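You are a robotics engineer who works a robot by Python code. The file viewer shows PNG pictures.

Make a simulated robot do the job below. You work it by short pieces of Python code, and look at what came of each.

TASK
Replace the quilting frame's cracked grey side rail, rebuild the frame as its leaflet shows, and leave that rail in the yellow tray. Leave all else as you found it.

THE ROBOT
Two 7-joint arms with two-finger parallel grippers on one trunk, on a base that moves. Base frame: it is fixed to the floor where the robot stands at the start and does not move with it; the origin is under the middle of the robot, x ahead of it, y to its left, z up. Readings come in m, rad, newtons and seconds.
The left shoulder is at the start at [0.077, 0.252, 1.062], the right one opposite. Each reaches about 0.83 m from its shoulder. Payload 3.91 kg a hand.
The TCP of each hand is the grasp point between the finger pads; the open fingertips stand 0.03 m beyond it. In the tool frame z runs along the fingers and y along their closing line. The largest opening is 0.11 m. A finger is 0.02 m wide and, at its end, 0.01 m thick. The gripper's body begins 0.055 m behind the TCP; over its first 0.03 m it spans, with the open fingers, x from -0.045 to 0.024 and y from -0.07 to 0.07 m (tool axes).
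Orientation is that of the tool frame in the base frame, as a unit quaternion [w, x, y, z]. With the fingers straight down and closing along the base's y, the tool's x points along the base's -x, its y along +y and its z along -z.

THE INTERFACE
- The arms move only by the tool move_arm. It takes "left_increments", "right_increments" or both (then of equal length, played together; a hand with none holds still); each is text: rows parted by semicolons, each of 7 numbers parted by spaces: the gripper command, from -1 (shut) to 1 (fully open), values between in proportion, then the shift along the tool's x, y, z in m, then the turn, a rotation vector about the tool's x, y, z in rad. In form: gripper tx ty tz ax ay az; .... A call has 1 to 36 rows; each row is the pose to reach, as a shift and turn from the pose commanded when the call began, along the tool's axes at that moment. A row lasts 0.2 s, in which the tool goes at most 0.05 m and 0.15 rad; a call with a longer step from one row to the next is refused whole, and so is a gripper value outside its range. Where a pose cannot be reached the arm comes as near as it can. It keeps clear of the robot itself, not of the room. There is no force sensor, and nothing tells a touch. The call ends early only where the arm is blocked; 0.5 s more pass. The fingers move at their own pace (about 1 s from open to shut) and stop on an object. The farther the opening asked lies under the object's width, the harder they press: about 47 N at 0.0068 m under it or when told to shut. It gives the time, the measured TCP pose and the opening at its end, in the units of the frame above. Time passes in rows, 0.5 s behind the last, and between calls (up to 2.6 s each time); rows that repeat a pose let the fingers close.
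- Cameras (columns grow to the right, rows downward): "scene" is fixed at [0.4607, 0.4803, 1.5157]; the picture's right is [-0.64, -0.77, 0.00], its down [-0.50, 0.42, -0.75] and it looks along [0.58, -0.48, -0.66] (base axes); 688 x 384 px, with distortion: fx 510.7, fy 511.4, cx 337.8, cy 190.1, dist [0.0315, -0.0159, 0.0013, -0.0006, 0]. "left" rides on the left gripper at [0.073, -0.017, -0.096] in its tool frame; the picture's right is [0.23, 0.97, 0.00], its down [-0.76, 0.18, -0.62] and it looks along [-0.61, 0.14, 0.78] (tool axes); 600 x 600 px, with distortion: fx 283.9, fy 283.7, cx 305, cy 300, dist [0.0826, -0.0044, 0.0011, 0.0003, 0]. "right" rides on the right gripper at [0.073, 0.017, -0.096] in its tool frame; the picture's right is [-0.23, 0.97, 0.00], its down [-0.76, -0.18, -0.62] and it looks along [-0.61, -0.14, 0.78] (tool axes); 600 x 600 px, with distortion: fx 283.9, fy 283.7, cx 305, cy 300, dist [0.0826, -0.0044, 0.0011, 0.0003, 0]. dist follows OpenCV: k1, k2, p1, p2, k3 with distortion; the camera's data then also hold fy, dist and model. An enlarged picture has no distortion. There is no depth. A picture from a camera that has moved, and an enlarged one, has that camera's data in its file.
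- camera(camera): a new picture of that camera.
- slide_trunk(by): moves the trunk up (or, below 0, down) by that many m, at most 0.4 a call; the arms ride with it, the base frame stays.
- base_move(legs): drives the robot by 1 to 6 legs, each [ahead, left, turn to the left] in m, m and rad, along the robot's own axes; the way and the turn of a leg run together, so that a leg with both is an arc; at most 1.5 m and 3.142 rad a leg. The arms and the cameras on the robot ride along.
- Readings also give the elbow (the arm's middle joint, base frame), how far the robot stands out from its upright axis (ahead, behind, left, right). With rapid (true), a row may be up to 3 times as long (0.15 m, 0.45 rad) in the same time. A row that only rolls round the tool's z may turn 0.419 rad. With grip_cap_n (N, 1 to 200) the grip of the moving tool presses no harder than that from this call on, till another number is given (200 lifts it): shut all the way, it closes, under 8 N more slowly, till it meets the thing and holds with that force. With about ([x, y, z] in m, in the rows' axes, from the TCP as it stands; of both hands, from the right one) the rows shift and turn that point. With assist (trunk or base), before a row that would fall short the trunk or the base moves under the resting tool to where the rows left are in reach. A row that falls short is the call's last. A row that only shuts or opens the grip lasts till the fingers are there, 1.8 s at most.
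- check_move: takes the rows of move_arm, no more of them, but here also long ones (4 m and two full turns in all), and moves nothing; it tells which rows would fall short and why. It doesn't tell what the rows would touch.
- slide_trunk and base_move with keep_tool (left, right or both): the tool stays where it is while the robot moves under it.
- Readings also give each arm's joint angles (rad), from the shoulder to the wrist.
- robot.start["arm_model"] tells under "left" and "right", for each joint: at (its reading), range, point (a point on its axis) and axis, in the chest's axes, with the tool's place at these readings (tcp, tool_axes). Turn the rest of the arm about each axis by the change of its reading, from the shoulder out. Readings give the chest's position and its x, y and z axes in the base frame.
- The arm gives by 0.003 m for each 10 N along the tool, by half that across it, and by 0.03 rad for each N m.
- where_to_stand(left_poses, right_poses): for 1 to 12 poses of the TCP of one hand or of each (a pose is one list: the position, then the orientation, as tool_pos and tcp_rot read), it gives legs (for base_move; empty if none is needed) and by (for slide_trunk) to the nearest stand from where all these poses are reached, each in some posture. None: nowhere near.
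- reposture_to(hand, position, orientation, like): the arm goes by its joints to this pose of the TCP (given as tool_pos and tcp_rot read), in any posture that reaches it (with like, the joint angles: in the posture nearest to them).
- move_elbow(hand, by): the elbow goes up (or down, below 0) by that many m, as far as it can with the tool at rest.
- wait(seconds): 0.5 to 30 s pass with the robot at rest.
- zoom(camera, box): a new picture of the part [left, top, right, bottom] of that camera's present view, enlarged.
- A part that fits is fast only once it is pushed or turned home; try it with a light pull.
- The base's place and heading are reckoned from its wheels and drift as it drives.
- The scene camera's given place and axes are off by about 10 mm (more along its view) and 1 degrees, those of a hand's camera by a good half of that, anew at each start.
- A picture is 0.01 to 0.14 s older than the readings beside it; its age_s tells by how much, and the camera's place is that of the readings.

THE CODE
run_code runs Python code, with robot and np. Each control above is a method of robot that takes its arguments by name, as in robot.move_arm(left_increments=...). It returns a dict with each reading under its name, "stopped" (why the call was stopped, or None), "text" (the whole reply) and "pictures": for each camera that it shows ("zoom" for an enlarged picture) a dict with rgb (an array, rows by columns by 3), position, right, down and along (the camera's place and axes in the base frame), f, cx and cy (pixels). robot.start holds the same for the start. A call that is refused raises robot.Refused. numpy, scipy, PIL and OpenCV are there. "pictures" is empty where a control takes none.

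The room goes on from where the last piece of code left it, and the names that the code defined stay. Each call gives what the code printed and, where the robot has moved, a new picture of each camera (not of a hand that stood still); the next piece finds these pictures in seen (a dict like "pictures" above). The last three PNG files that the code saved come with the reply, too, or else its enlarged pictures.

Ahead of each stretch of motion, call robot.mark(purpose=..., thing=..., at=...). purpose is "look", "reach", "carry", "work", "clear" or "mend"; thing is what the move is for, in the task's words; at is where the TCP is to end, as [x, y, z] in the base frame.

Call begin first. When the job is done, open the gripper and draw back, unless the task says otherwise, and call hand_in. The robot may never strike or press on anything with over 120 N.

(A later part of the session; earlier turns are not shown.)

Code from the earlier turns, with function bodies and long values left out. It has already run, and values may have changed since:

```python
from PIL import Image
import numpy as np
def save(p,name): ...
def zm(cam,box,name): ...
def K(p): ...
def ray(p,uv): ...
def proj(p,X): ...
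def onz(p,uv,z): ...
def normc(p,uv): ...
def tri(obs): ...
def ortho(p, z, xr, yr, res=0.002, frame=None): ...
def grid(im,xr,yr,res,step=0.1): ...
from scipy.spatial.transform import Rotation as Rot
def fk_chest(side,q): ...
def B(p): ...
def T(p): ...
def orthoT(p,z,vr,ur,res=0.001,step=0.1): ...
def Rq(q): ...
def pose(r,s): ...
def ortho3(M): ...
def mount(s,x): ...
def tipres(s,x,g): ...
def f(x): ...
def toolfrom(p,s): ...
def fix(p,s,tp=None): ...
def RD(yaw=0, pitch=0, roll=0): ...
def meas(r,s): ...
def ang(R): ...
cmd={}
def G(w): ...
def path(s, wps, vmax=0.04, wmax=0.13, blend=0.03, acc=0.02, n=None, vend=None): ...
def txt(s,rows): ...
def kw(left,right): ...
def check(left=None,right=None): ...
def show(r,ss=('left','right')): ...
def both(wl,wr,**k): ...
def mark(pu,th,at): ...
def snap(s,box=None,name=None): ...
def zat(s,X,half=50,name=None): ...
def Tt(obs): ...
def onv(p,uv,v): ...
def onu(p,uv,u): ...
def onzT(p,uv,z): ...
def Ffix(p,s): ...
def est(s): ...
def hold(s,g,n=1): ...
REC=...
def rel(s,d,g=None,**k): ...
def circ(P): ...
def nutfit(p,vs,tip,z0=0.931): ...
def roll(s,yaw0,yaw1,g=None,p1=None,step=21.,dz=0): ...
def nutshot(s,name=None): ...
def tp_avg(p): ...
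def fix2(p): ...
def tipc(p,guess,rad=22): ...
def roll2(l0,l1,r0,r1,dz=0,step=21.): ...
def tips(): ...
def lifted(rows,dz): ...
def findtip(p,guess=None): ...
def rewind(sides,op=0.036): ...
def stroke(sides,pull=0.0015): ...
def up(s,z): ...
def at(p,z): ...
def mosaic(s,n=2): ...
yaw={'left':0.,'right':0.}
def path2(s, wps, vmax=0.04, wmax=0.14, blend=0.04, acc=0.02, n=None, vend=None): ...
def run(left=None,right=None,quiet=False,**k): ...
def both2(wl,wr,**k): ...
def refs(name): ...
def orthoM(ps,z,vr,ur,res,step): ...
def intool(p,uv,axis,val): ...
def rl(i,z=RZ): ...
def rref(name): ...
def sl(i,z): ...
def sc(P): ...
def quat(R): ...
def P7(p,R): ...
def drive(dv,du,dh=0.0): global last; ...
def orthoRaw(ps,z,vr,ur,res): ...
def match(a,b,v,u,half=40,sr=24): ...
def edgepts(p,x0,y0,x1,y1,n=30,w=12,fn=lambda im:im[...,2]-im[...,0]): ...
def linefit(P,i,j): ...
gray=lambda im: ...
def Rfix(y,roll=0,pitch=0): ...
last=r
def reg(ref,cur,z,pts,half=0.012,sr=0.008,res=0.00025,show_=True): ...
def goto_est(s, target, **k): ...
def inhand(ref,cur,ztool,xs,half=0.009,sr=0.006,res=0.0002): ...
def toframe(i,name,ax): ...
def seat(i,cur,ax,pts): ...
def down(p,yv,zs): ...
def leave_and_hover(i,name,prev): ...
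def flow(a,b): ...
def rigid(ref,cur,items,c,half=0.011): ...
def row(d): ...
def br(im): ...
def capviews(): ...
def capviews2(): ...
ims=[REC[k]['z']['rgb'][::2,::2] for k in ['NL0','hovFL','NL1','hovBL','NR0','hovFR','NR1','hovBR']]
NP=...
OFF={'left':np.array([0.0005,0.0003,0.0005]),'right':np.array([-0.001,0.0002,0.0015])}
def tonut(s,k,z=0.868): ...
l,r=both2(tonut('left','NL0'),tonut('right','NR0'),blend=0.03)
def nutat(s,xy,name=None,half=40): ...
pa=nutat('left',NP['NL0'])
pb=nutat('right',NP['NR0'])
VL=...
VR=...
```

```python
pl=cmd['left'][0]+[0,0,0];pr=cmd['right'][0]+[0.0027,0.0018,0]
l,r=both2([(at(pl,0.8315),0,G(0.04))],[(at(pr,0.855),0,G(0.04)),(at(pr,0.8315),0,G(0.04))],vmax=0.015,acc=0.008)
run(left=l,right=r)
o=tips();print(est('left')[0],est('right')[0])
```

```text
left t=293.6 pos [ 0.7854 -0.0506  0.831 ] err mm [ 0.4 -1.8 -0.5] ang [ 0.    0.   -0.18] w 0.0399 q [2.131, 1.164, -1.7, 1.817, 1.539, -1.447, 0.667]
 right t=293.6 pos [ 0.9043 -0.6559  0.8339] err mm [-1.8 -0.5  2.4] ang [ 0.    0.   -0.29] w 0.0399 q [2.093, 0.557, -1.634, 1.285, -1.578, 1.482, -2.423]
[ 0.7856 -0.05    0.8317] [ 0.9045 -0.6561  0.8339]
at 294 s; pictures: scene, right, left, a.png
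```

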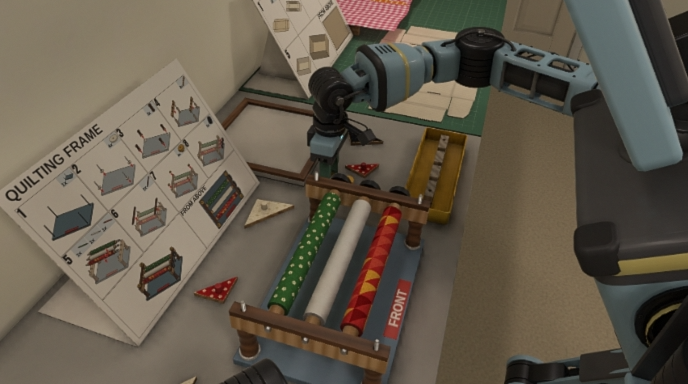

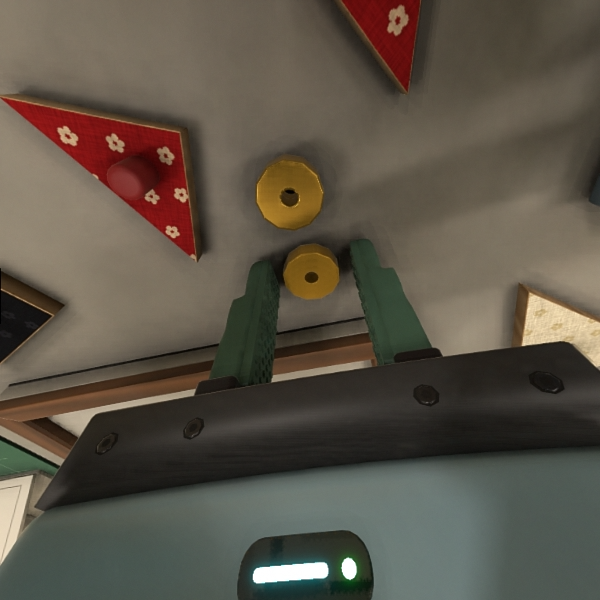

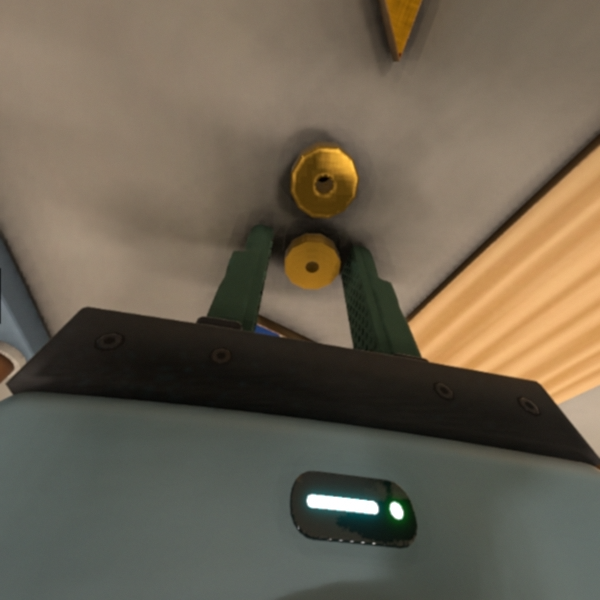

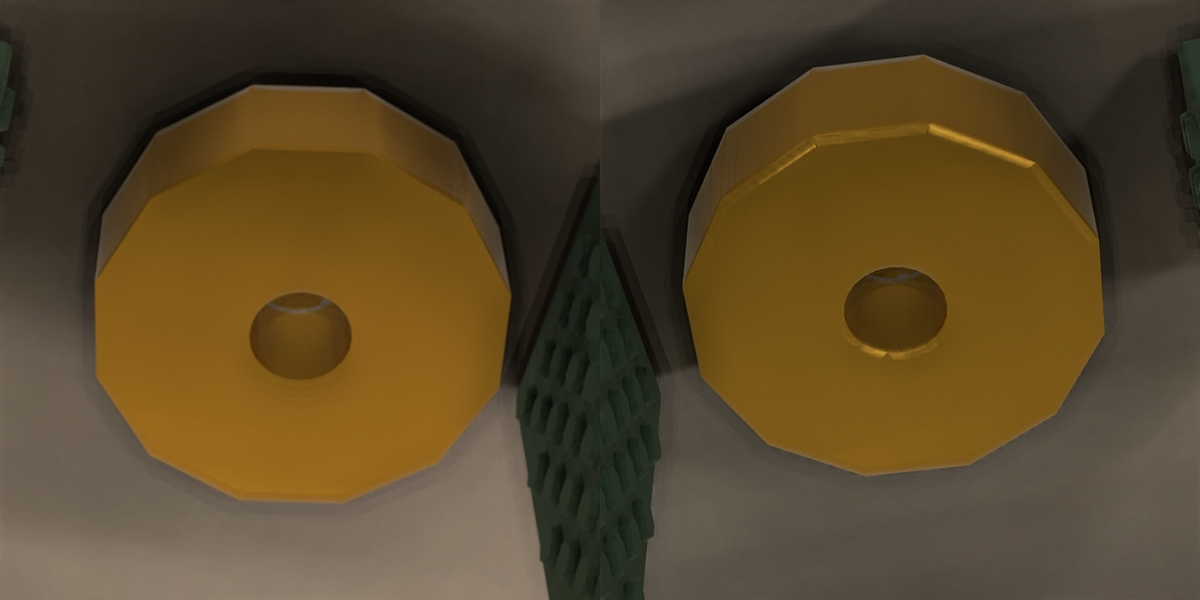

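```python
print(intool(o[0],np.array([(300,336)],float),2,0.8317-0.8135)*1000,intool(o[1],np.array([(296,309)],float),2,0.8339-0.8135)*1000)
ROD={'FL':np.array([0.6953,-0.2127]),'FR':np.array([0.6940,-0.5137]),'BL':np.array([0.8847,-0.2139]),'BR':np.array([0.8837,-0.5148])}
YW={'left':(-232,85),'right':(-255,62)}
pl=cmd['left'][0]+[0,0.0008,0];pr=cmd['right'][0]+[-0.0003,-0.0003,-0.0018]
gl=[(pl,RD(0),G(0.036)),(pl,RD(0),-1)];gr=[(pr,RD(0),G(0.036)),(pr,RD(0),-1)]
run(left=gl,right=gr)
o=tips()
def torod(s,k,y,z=0.978):
    p=at(ROD[k],0)-OFF[s];p0=cmd[s][0]
    return [(at(p0,0.90),None,None),(at(p0,0.992)*0.85+at(p,0.992)*0.15,yaw[s]+(y-yaw[s])*0.35,None),(at(p,0.994),y,None),(at(p,z-OFF[s][2]),y,None)]
l,r=both2(torod('left','FL',85),torod('right','FR',62),blend=0.03,vend=0.008)
print(len(l));check(l,r)
for a,b in zip(l,r): print(a[0].round(3),b[0].round(3))
```

```text
[[-0.495  1.306 18.2  ]] [[ 0.5158 -0.4825 20.4   ]]
 left t=294.2 pos [ 0.7854 -0.049   0.8321] err mm [ 0.4 -1.   0.6] ang [ 0.    0.   -0.18] w 0.0257 q [2.131, 1.166, -1.698, 1.819, 1.539, -1.447, 0.665]
 right t=294.2 pos [ 0.9043 -0.6571  0.8309] err mm [-1.5 -1.4  1.2] ang [ 0.    0.   -0.29] w 0.0263 q [2.091, 0.557, -1.634, 1.285, -1.58, 1.48, -2.423]
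16
every row is in reach
[ 0.785 -0.048  0.843] [ 0.906 -0.656  0.838]
[ 0.785 -0.048  0.874] [ 0.906 -0.656  0.861]
[ 0.783 -0.051  0.912] [ 0.904 -0.655  0.893]
[ 0.78  -0.058  0.937] [ 0.897 -0.65   0.925]
[ 0.776 -0.064  0.961] [ 0.887 -0.643  0.953]
[ 0.772 -0.072  0.983] [ 0.876 -0.636  0.979]
[ 0.764 -0.087  0.992] [ 0.855 -0.622  0.992]
[ 0.753 -0.107  0.992] [ 0.828 -0.603  0.993]
[ 0.742 -0.127  0.993] [ 0.8   -0.585  0.993]
[ 0.731 -0.147  0.993] [ 0.773 -0.566  0.993]
[ 0.72  -0.166  0.993] [ 0.747 -0.549  0.993]
[ 0.71  -0.185  0.994] [ 0.725 -0.534  0.994]
[ 0.703 -0.199  0.994] [ 0.708 -0.523  0.993]
[ 0.697 -0.209  0.992] [ 0.697 -0.515  0.989]
[ 0.695 -0.213  0.983] [ 0.695 -0.514  0.98 ]
[ 0.695 -0.213  0.978] [ 0.695 -0.514  0.976]
at 294 s; pictures: scene, right, left, a.png
```

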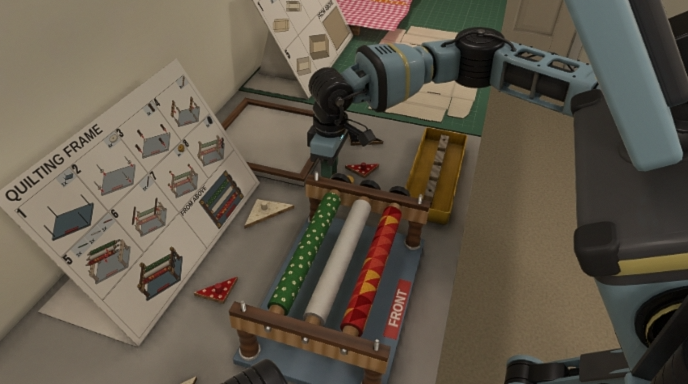

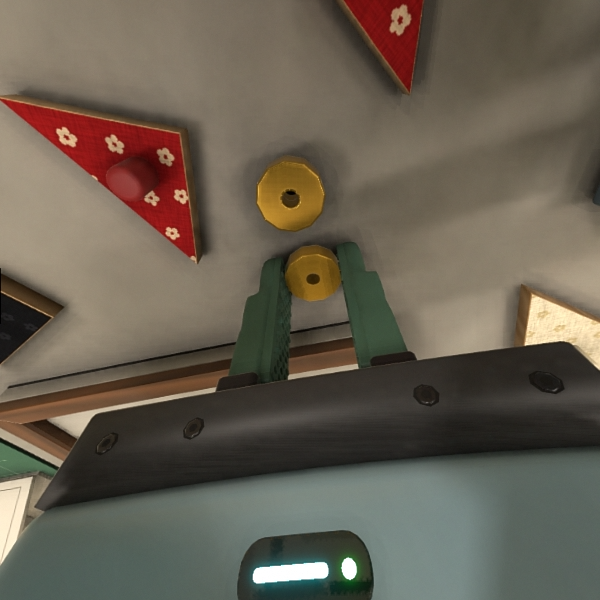

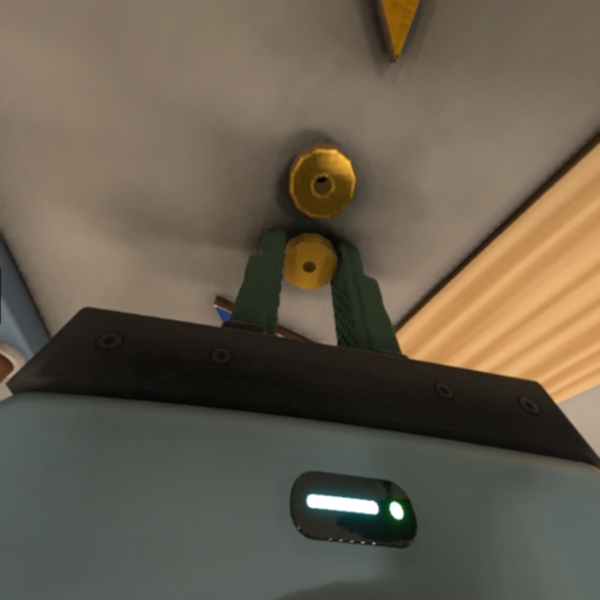

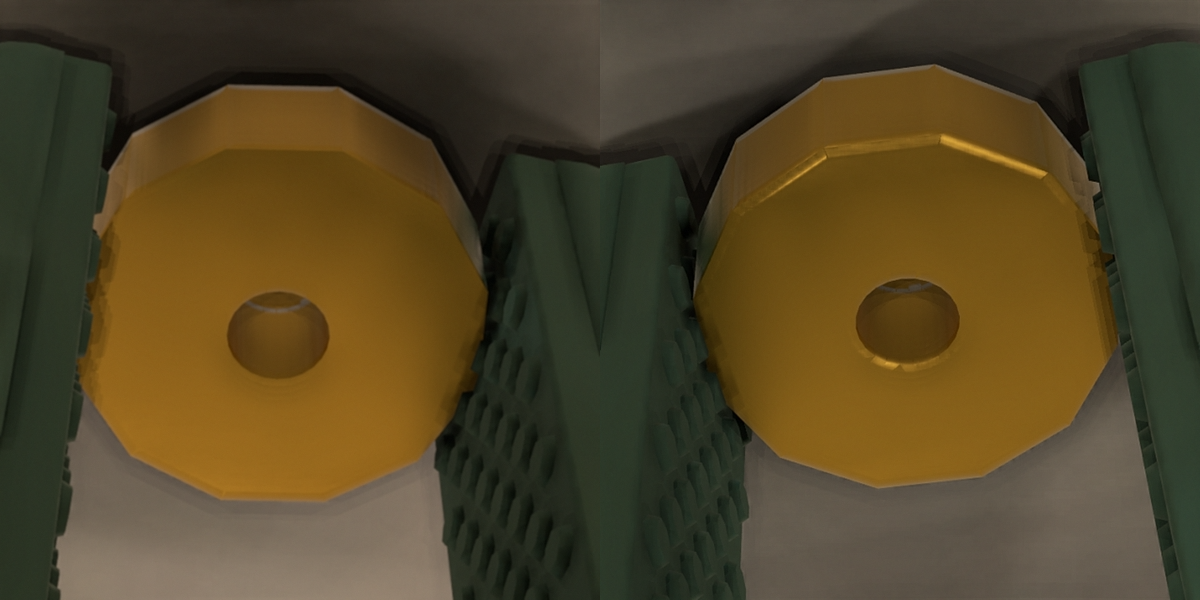

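```python
mark('carry','brass nuts',at(ROD['FL'],0.958))
run(left=l,right=r)
def rodshot(s): return snap(s,{'left':[272,200,352,280],'right':[272,214,352,294]}[s])
o=[nutshot('left'),nutshot('right')]
Image.fromarray(np.vstack([np.hstack([x['rgb'] for x in o]),np.hstack([REC['hovFL']['z']['rgb'],REC['hovFR']['z']['rgb']])])).save('a.png')
ro=[rodshot('left'),rodshot('right')];Image.fromarray(br(np.hstack([x['rgb'] for x in ro]))).save('b.png')
print(est('left')[0],est('right')[0])
print(last['left joints allow a turn about the tool\'s z of'],last['right joints allow a turn about the tool\'s z of'])
```

```text
left t=297.8 pos [ 0.6957 -0.2135  0.9789] err mm [ 0.9 -0.5  1.4] ang [ 0.16 -0.04 84.66] w 0.0257 q [2.464, 0.929, -1.6, 2.183, 1.871, -1.651, 2.758]
 right t=297.8 pos [ 0.6942 -0.513   0.9794] err mm [-0.8  0.9  2.9] ang [-0.08  0.08 61.69] w 0.0263 q [2.316, 0.496, -1.436, 2.028, -1.325, 1.696, -2.674]
[ 0.6961 -0.2132  0.9787] [ 0.6941 -0.5123  0.9798]
[5.76, -0.175] [5.934, -0.349]
at 298 s; pictures: scene, right, left, a.png, b.png
```

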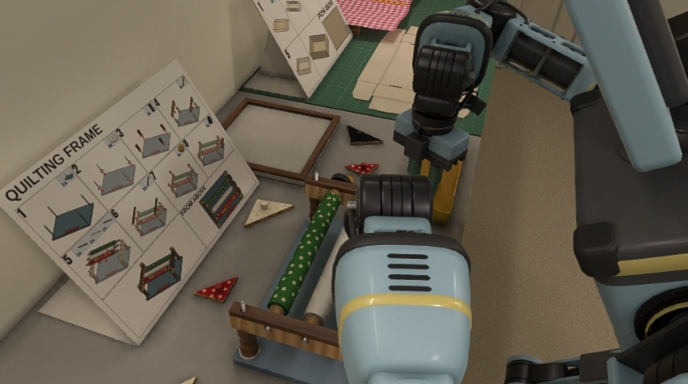

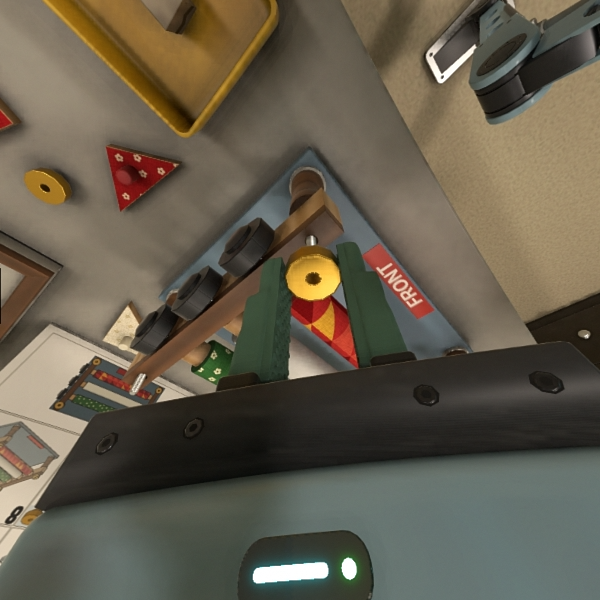

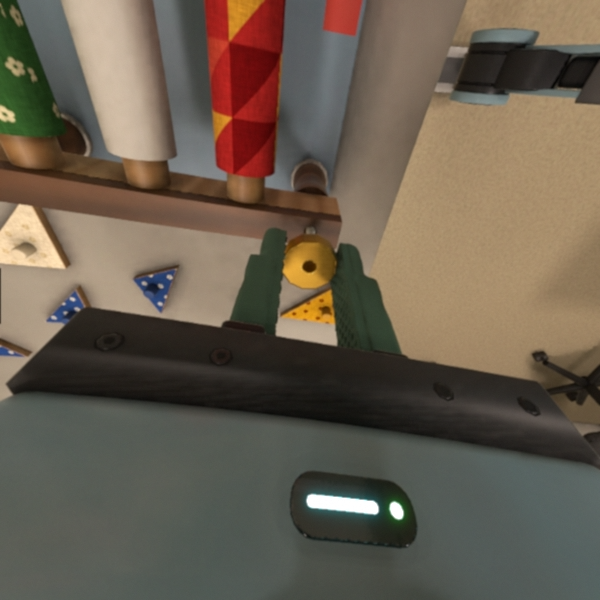

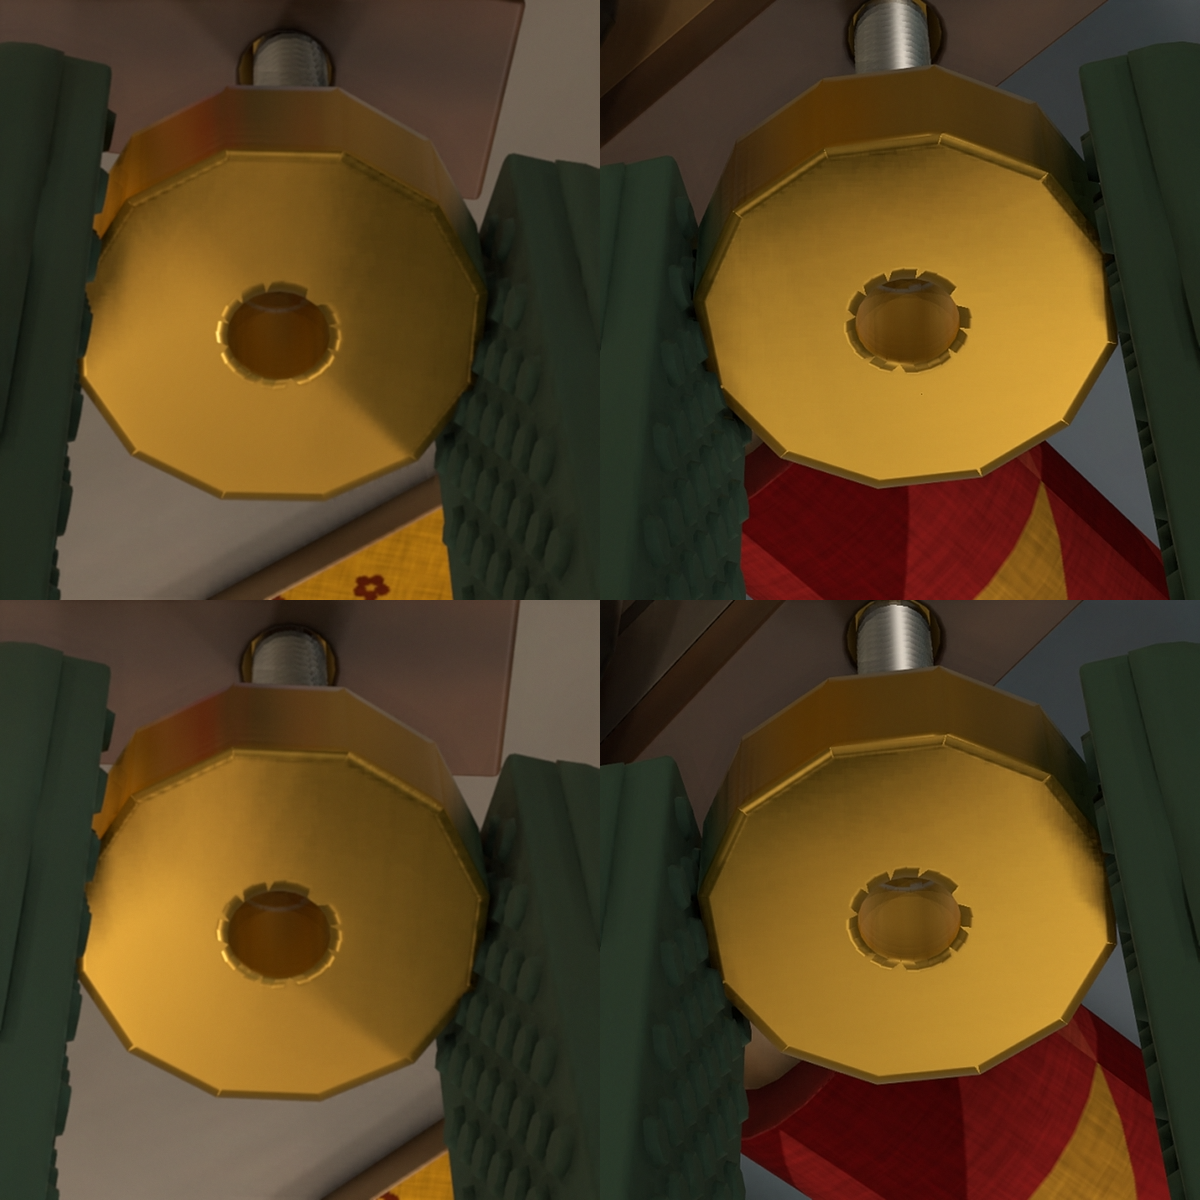

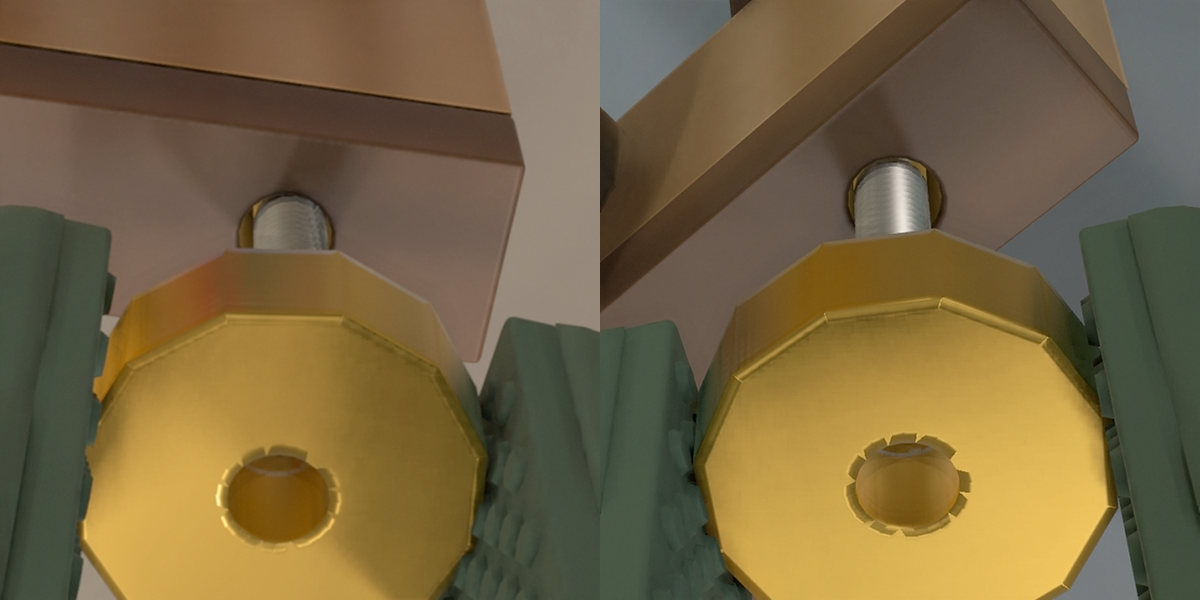

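```python
pl=cmd['left'][0].copy();pr=cmd['right'][0]+[0,-0.0002,0]
l,r=both2([(at(pl,0.9655),)],[(at(pr,0.9645),)],vmax=0.005,acc=0.004)
run(left=l,right=r)
el,er=est('left')[0],est('right')[0];print(el,er)
if el[2]<0.9685 and er[2]<0.9690:
    l,r=both2([(at(pl,0.9562),)],[(at(pr,0.9550),)],vmax=0.005,acc=0.004)
    run(left=l,right=r);print(est('left')[0],est('right')[0])
o=[nutshot('left'),nutshot('right')]
Image.fromarray(np.vstack([np.hstack([x['rgb'] for x in o]),np.hstack([REC['nutFL2']['z']['rgb'],REC['nutFR2']['z']['rgb']]),np.hstack([REC['nutFL']['z']['rgb'],REC['nutFR']['z']['rgb']])])).save('a.png')
```

```text
left t=298.9 pos [ 0.6962 -0.2134  0.9698] err mm [ 1.4 -0.4  4.3] ang [ 0.02 -0.26 84.66] w 0.0257 q [2.445, 0.934, -1.609, 2.19, 1.847, -1.639, 2.756]
 right t=298.9 pos [ 0.693  -0.5136  0.9672] err mm [-2.   0.5  2.7] ang [-0.08 -0.08 61.61] w 0.0263 q [2.293, 0.501, -1.45, 2.04, -1.354, 1.681, -2.672]
[ 0.6959 -0.2128  0.9701] [ 0.6934 -0.5135  0.967 ]
at 299 s; pictures: scene, right, left, a.png
```

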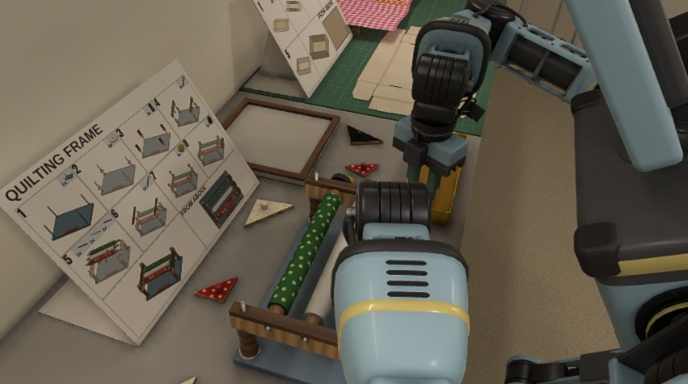

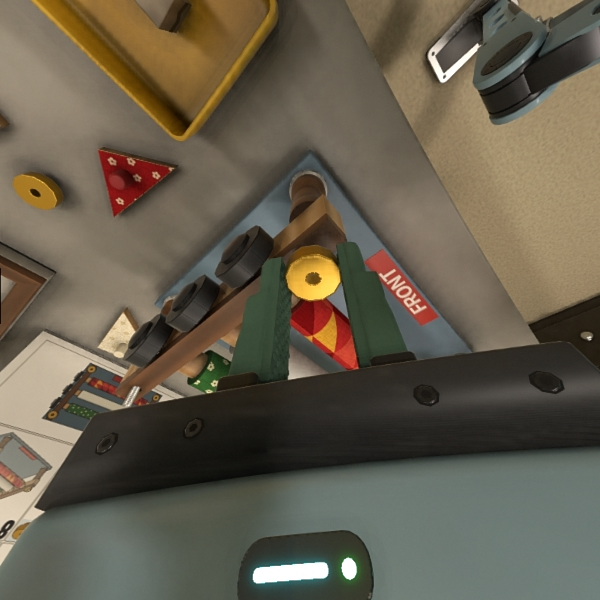

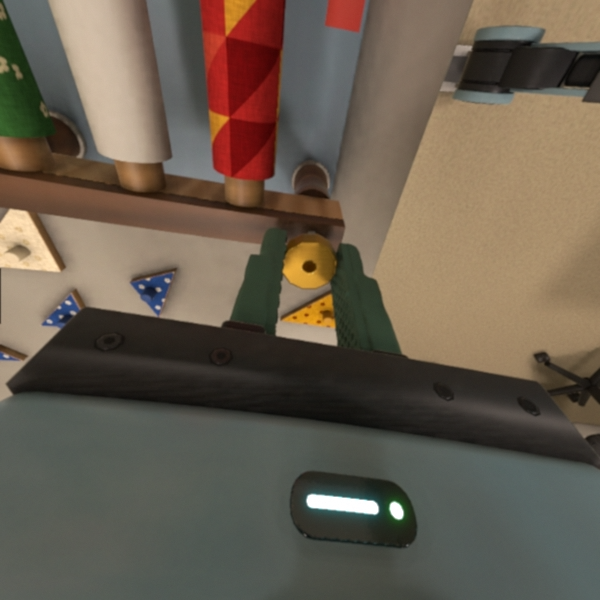

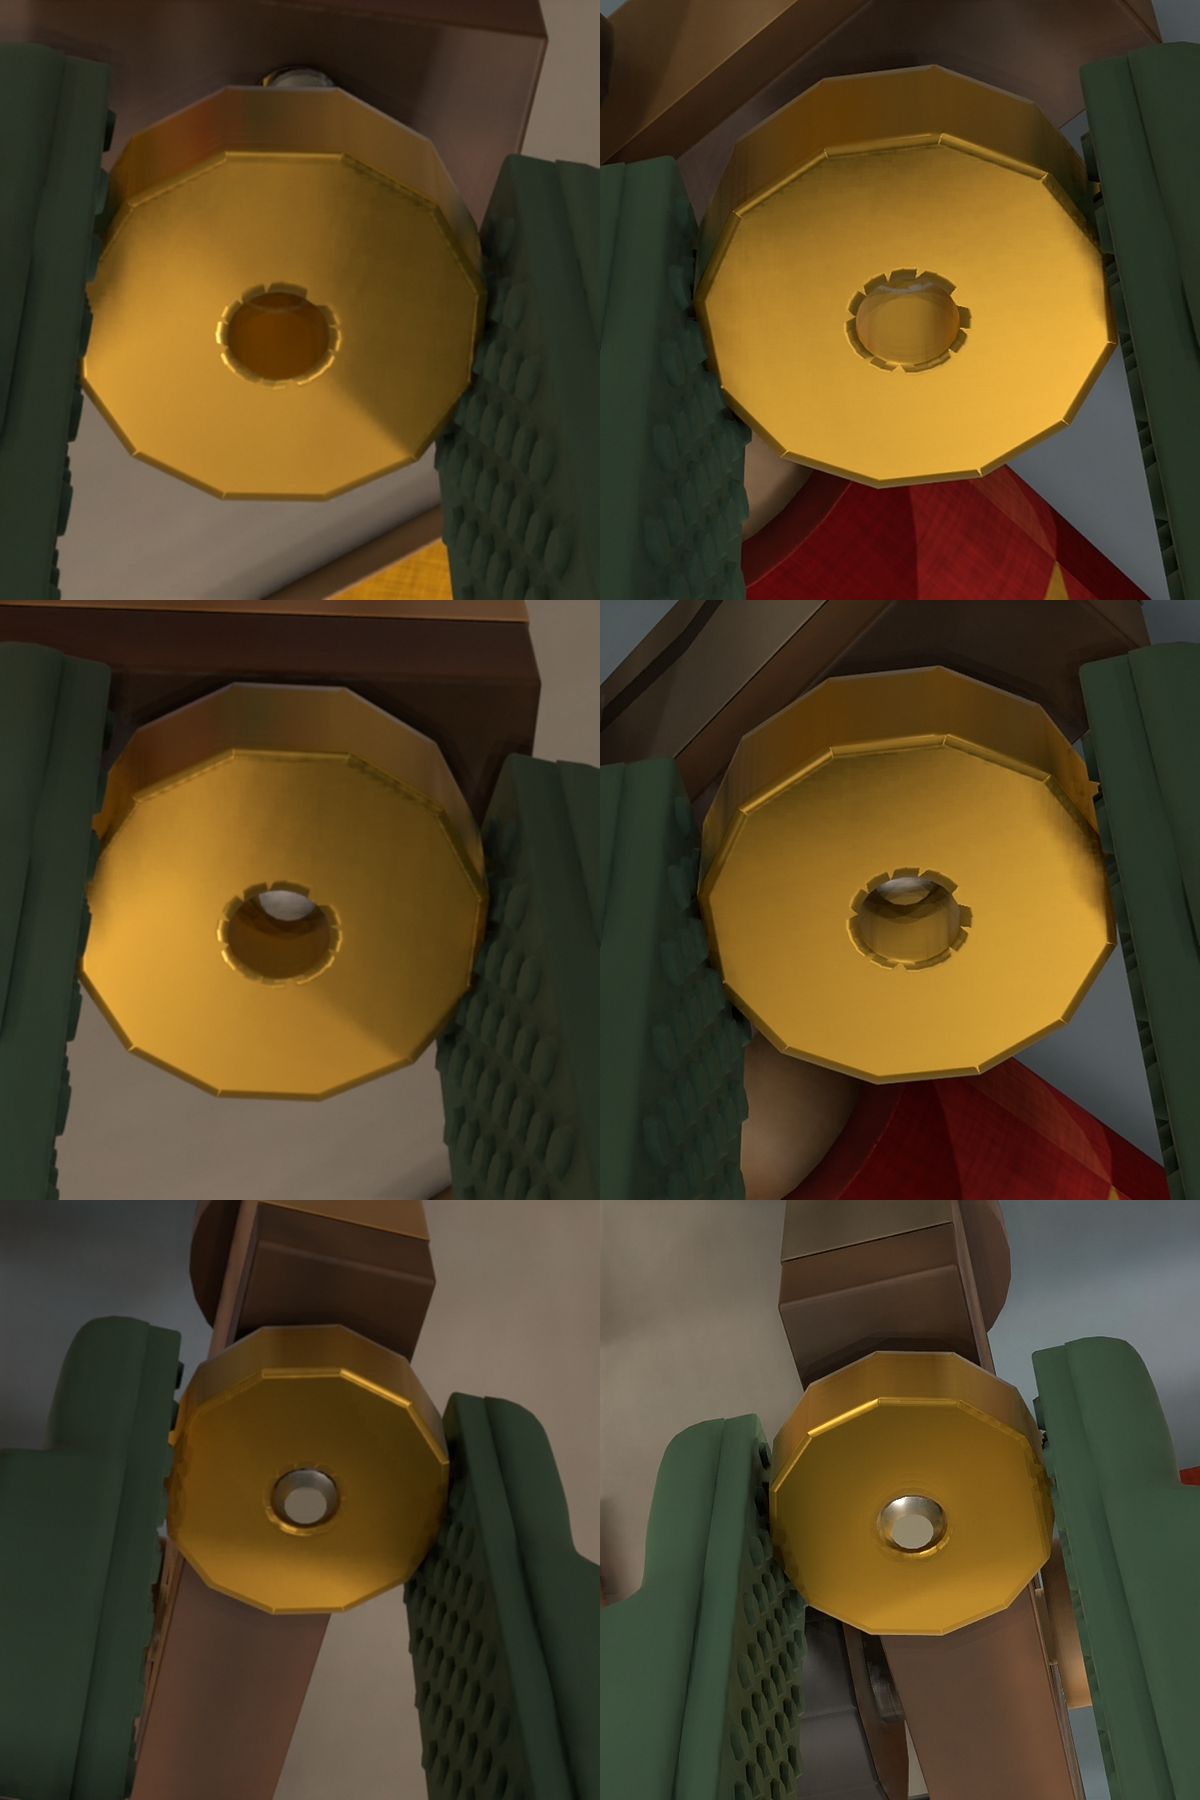

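```python
pl=cmd['left'][0]+[-0.0016,-0.0010,0];pr=cmd['right'][0].copy()
l=[(at(pl,z),RD(85),-1) for z in (0.968,0.967,0.9645,0.9625)]
r=[(at(pr,z),RD(62),-1) for z in (0.9635,0.962,0.9605,0.959)]
run(left=l,right=r)
el,er=est('left')[0],est('right')[0];print(el,er)
o=[nutshot('left'),nutshot('right')]
Image.fromarray(np.vstack([np.hstack([x['rgb'] for x in o])])).save('a.png')
```

```text
left t=300.2 pos [ 0.6942 -0.2144  0.9633] err mm [ 1.  -0.4  0.8] ang [ 0.16 -0.04 84.66] w 0.0258 q [2.435, 0.935, -1.614, 2.203, 1.834, -1.628, 2.765]
 right t=300.2 pos [ 0.6956 -0.5139  0.9619] err mm [0.6 0.2 2.9] ang [-0.08  0.08 61.61] w 0.0263 q [2.3, 0.501, -1.475, 2.044, -1.358, 1.66, -2.674]
[ 0.6944 -0.2148  0.9632] [ 0.695  -0.5133  0.9617]
at 300 s; pictures: scene, right, left, a.png
```

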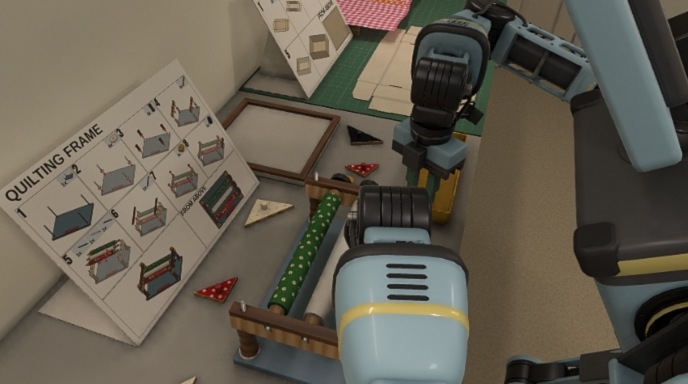

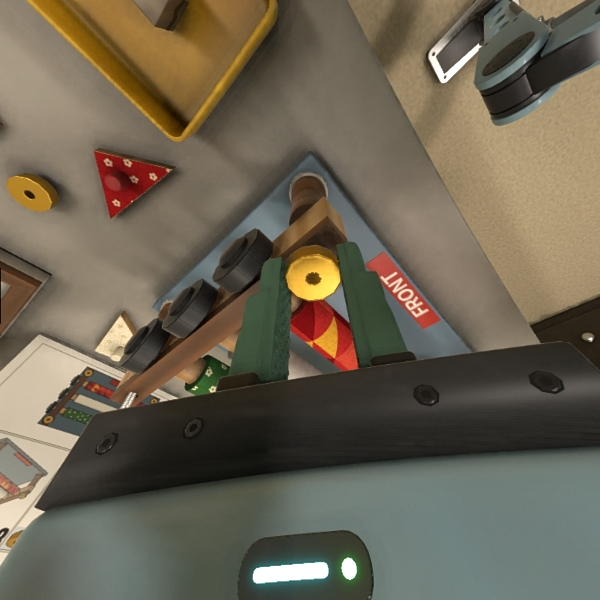

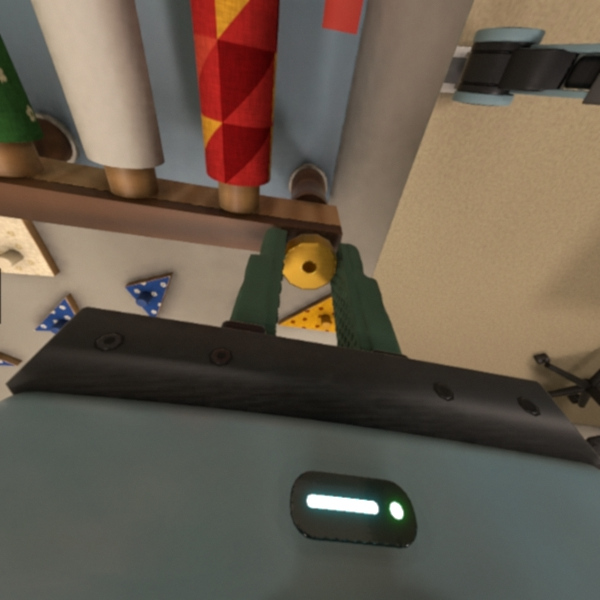

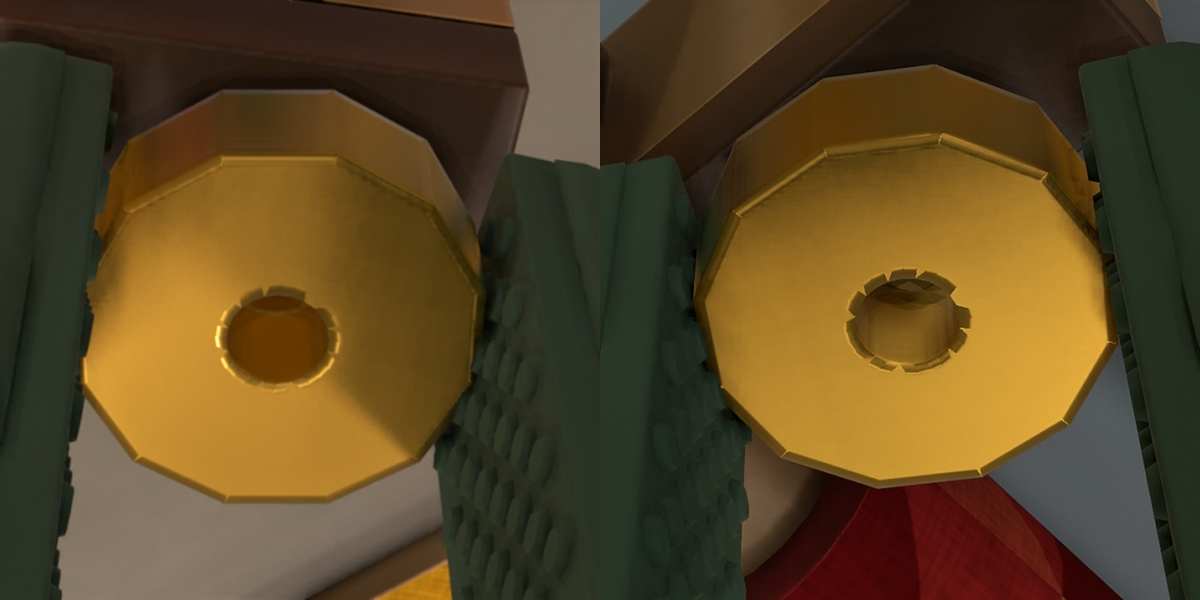

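```python
mark('work','brass nuts',at(ROD['FL'],0.954))
pl=cmd['left'][0].copy();pr=cmd['right'][0].copy()
run(left=[(at(pl,z),RD(85),-1) for z in (0.959,0.9557)],right=[(at(pr,z),RD(62),-1) for z in (0.956,0.954)])
TURN={'left':0,'right':0};SH=[]
def shots(sides=('left','right')):
    d={s:nutshot(s) for s in sides};SH.append(d);return d
def showsh(n=2):
    Image.fromarray(np.vstack([np.hstack([d[s]['rgb'][150:500] for s in d]) for d in SH[-n:]])).save('a.png')
shots()
def tstroke(sides=('left','right'),amount=None,step=22.):
    rows={}
    for s in sides:
        a=yaw[s];b=YW[s][0] if amount is None else a-(amount[s] if isinstance(amount,dict) else amount)
        rows[s]=roll(s,a,b,dz=-(a-b)/360*0.001,step=step);TURN[s]+=a-b
    run(**rows);print(TURN)
print(check(roll('left',85,-232,step=22),roll('right',62,-255,step=22))['text'][:0])
showsh(1)
```

```text
left t=300.8 pos [ 0.6944 -0.2141  0.9565] err mm [ 1.2 -0.1  0.8] ang [ 0.1   0.06 84.76] w 0.0254 q [2.423, 0.937, -1.62, 2.21, 1.819, -1.618, 2.766]
 right t=300.8 pos [ 0.6933 -0.5126  0.9579] err mm [-1.7  1.5  3.9] ang [-0.08  0.08 61.69] w 0.0263 q [2.293, 0.501, -1.48, 2.047, -1.367, 1.656, -2.67]
left hand would fall short: row 10, 11, 12, 13, 14, 15, 16 (row 10: joint 1, 7 at its end (1 is at the shoulder); short by 0.002 m and 2.391 rad; another posture of the arm reaches the last pose; with assist the robot looks for a place from which the rows are in reach)
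right hand would fall short: row 10, 11, 12, 13, 14, 15, 16 (row 10: joint 7 at its end (1 is at the shoulder); short by 0.0 m and 2.409 rad; another posture of the arm reaches the last pose; with assist the robot looks for a place from which the rows are in reach)
at 301 s; pictures: scene, right, left, a.png
```

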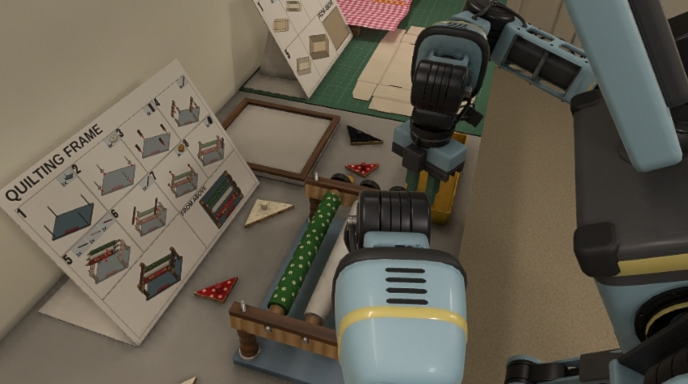

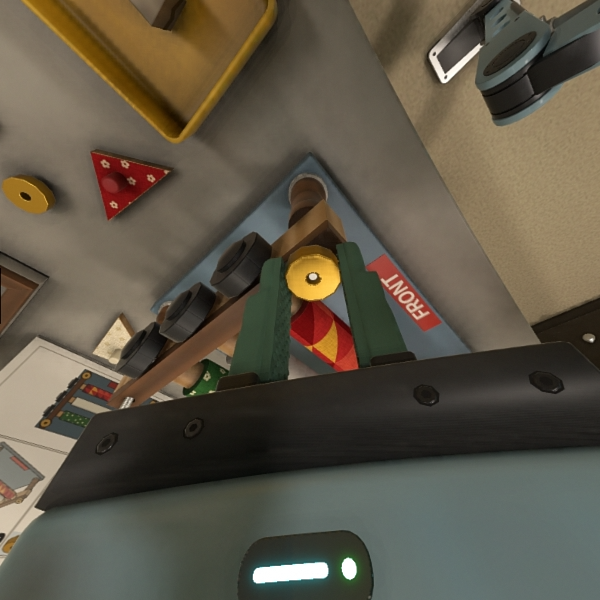

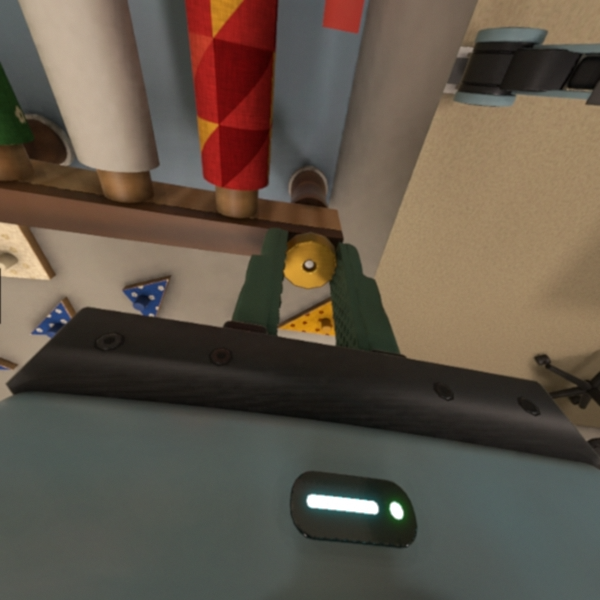

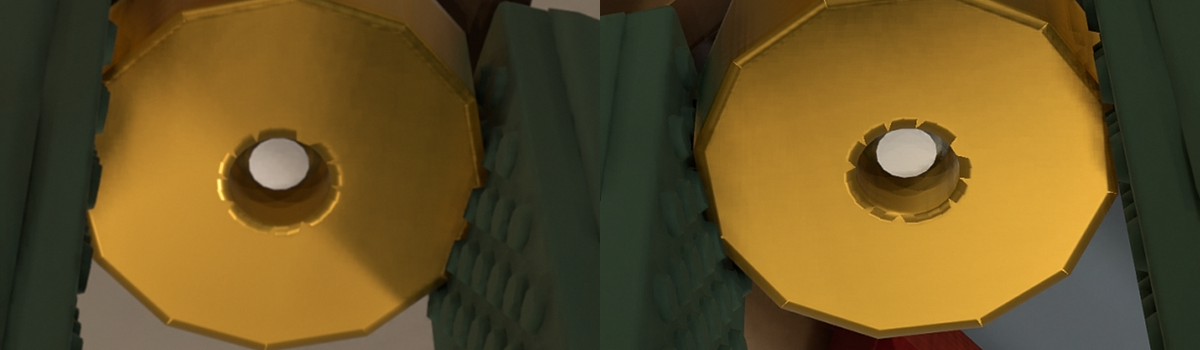

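```python
def txt(s,rows):
    p0,R0_=cmd[s];o=[];prev=np.zeros(3)
    for p,R,g in rows:
        d=R0_.T@(p-p0);a=Rot.from_matrix(R0_.T@R).as_rotvec();n=np.linalg.norm(a)
        if n>1e-3:
            c=[a*(1+2*np.pi*k/n) for k in (0,-1,1)];a=min(c,key=lambda x:np.linalg.norm(x-prev))
        prev=a
        o.append('%.4f %.5f %.5f %.5f %.5f %.5f %.5f'%(g,*d,*a))
    return '; '.join(o)
print(txt('left',roll('left',85,-232,step=22)))
_=check(roll('left',85,-232,step=22),roll('right',62,-255,step=22))
```

```text
-1.0000 0.00000 0.00000 0.00000 0.00000 0.00000 0.18442; -1.0000 0.00000 0.00000 0.00000 0.00000 0.00000 0.55327; -1.0000 0.00000 0.00000 0.00000 0.00000 0.00000 0.92212; -1.0000 0.00000 0.00000 0.00000 0.00000 0.00000 1.29096; -1.0000 0.00000 0.00000 0.00000 0.00000 0.00000 1.65981; -1.0000 0.00000 0.00000 0.00000 0.00000 0.00000 2.02865; -1.0000 0.00000 0.00000 0.00000 0.00000 0.00000 2.39750; -1.0000 0.00000 0.00000 0.00000 0.00000 0.00000 2.76635; -1.0000 0.00000 0.00000 0.00000 0.00000 0.00000 3.13519; -1.0000 0.00000 0.00000 0.00000 0.00000 0.00000 3.50404; -1.0000 0.00000 0.00000 0.00000 0.00000 0.00000 3.87289; -1.0000 0.00000 0.00000 0.00000 0.00000 0.00000 4.24173; -1.0000 0.00000 0.00000 0.00000 0.00000 0.00000 4.61058; -1.0000 0.00000 0.00000 0.00000 -0.00000 -0.00000 4.97942; -1.0000 0.00000 0.00000 0.00000 -0.00000 -0.00000 5.34827; -1.0000 0.00000 0.00000 0.00000 -0.00000 -0.00000 5.53269
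every row is in reach
at 301 s; pictures: scene
```

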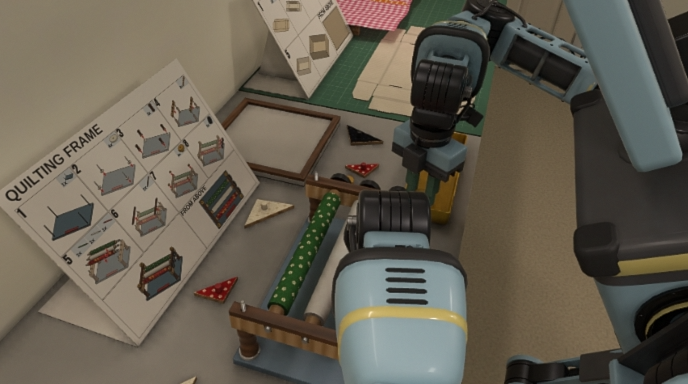

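```python
rows={'left':roll('left',85,-232,dz=-0.0009,step=22),'right':roll('right',62,-255,dz=-0.0009,step=22)}
rows['left']=lifted(rows['left'],-0.0007)
run(**rows);TURN={'left':317,'right':317}
shots();showsh(2)
for d in SH[-2:]: print([findtip(d[s]) for s in d])
print(est('left')[0],est('right')[0])
```

```text
left t=304.5 pos [ 0.694  -0.2133  0.9561] err mm [0.8 0.7 2. ] ang [ -0.24   0.08 128.04] w 0.0254 q [2.155, 0.923, -1.314, 2.213, 1.747, -1.782, -2.726]
 right t=304.5 pos [ 0.6932 -0.5144  0.9569] err mm [-1.8 -0.3  3.8] ang [ -0.07  -0.15 104.26] w 0.0249 q [2.7, 0.459, -1.927, 2.051, -1.143, 1.279, 2.744]
[array([278.48, 313.33]), array([306.02, 302.18])]
[array([278.64, 319.38]), array([311.9 , 329.36])]
[ 0.6942 -0.2135  0.9563] [ 0.6936 -0.5144  0.9563]
at 304 s; pictures: scene, right, left, a.png
```

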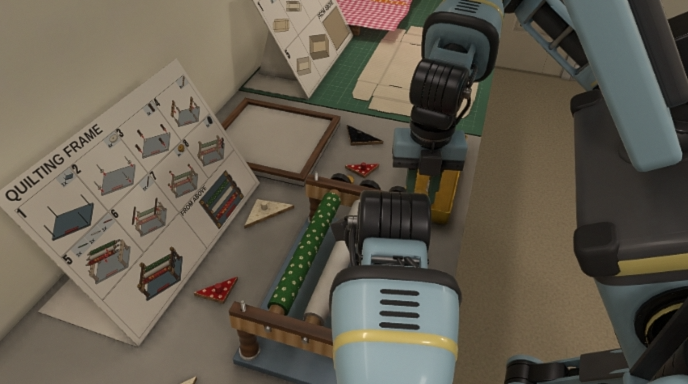

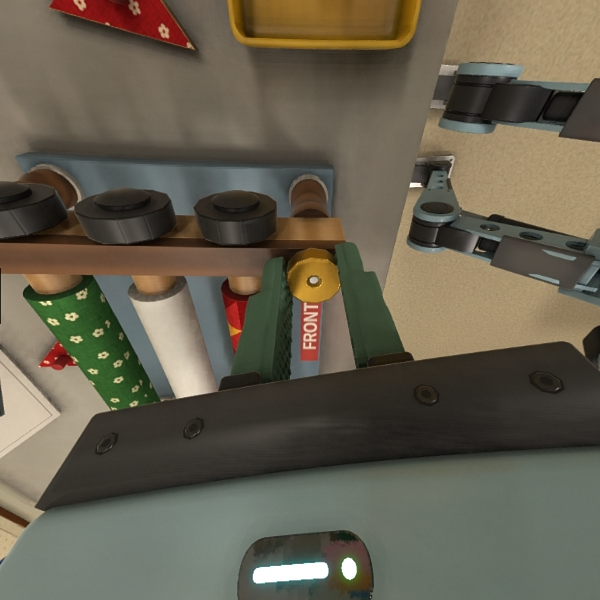

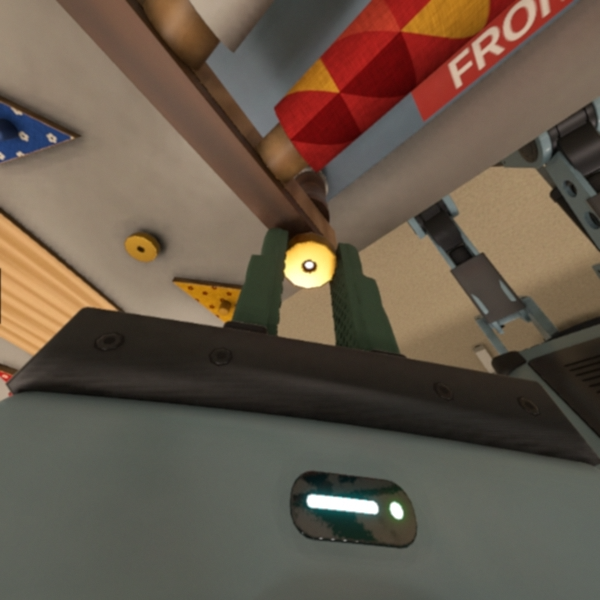

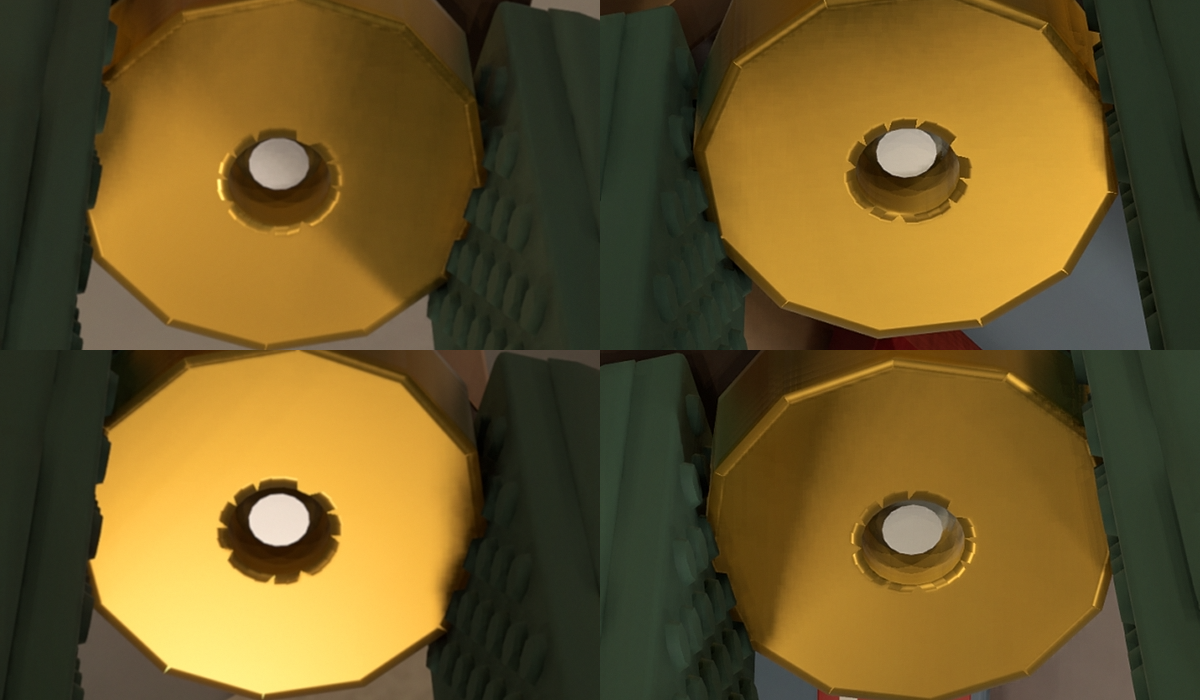

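```python
ZC={'left':np.array([0.6934,-0.2140,0.9555]),'right':np.array([0.6950,-0.5135,0.9545])}
def trewind(sides=('left','right'),op=0.036,to=None):
    rows={}
    for s in sides:
        a=yaw[s];b=YW[s][1] if to is None else to[s];p=ZC[s];Rc=cmd[s][1]
        rr=[(p,Rc,G(op))] if False else [(cmd[s][0].copy(),Rc,G(op))]
        n=max(2,int(np.ceil(max(abs((YW[x][1] if to is None else to[x])-yaw[x]) for x in sides)/23.))+1);w=np.ones(n);w[0]=w[-1]=0.5;f_=np.cumsum(w)/w.sum()
        rr+=[(p,RD(a+(b-a)*t),G(op)) for t in f_]+[(p,RD(b),-1)]
        rows[s]=rr
    run(**rows)
trewind();shots()
tstroke();shots();showsh(2)
for d in SH[-2:]: print([findtip(d[s]) for s in d])
```

```text
left t=308.8 pos [ 0.694  -0.2136  0.9558] err mm [0.6 0.4 0.3] ang [ 0.06 -0.1  84.92] w 0.0254 q [2.433, 0.937, -1.632, 2.21, 1.822, -1.613, 2.768]
 right t=308.8 pos [ 0.6949 -0.5133  0.957 ] err mm [-0.1  0.2  2.5] ang [ 0.32 -0.02 61.69] w 0.0249 q [2.257, 0.499, -1.436, 2.046, -1.379, 1.689, -2.669]
 left t=313.2 pos [ 0.6942 -0.2146  0.9548] err mm [ 0.8 -0.6  0.2] ang [  0.11   0.02 127.8 ] w 0.0248 q [2.166, 0.923, -1.318, 2.21, 1.756, -1.78, -2.726]
 right t=313.2 pos [ 0.6927 -0.5133  0.9563] err mm [-2.3  0.2  2.7] ang [  0.12  -0.32 104.41] w 0.025 q [2.691, 0.461, -1.904, 2.049, -1.143, 1.299, 2.749]
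{'left': np.float64(634.0), 'right': np.float64(634.0)}
[array([278.2 , 325.66]), array([305.5 , 299.36])]
[array([278.23, 332.58]), array([306.6 , 307.79])]
at 313 s; pictures: scene, a.png
```

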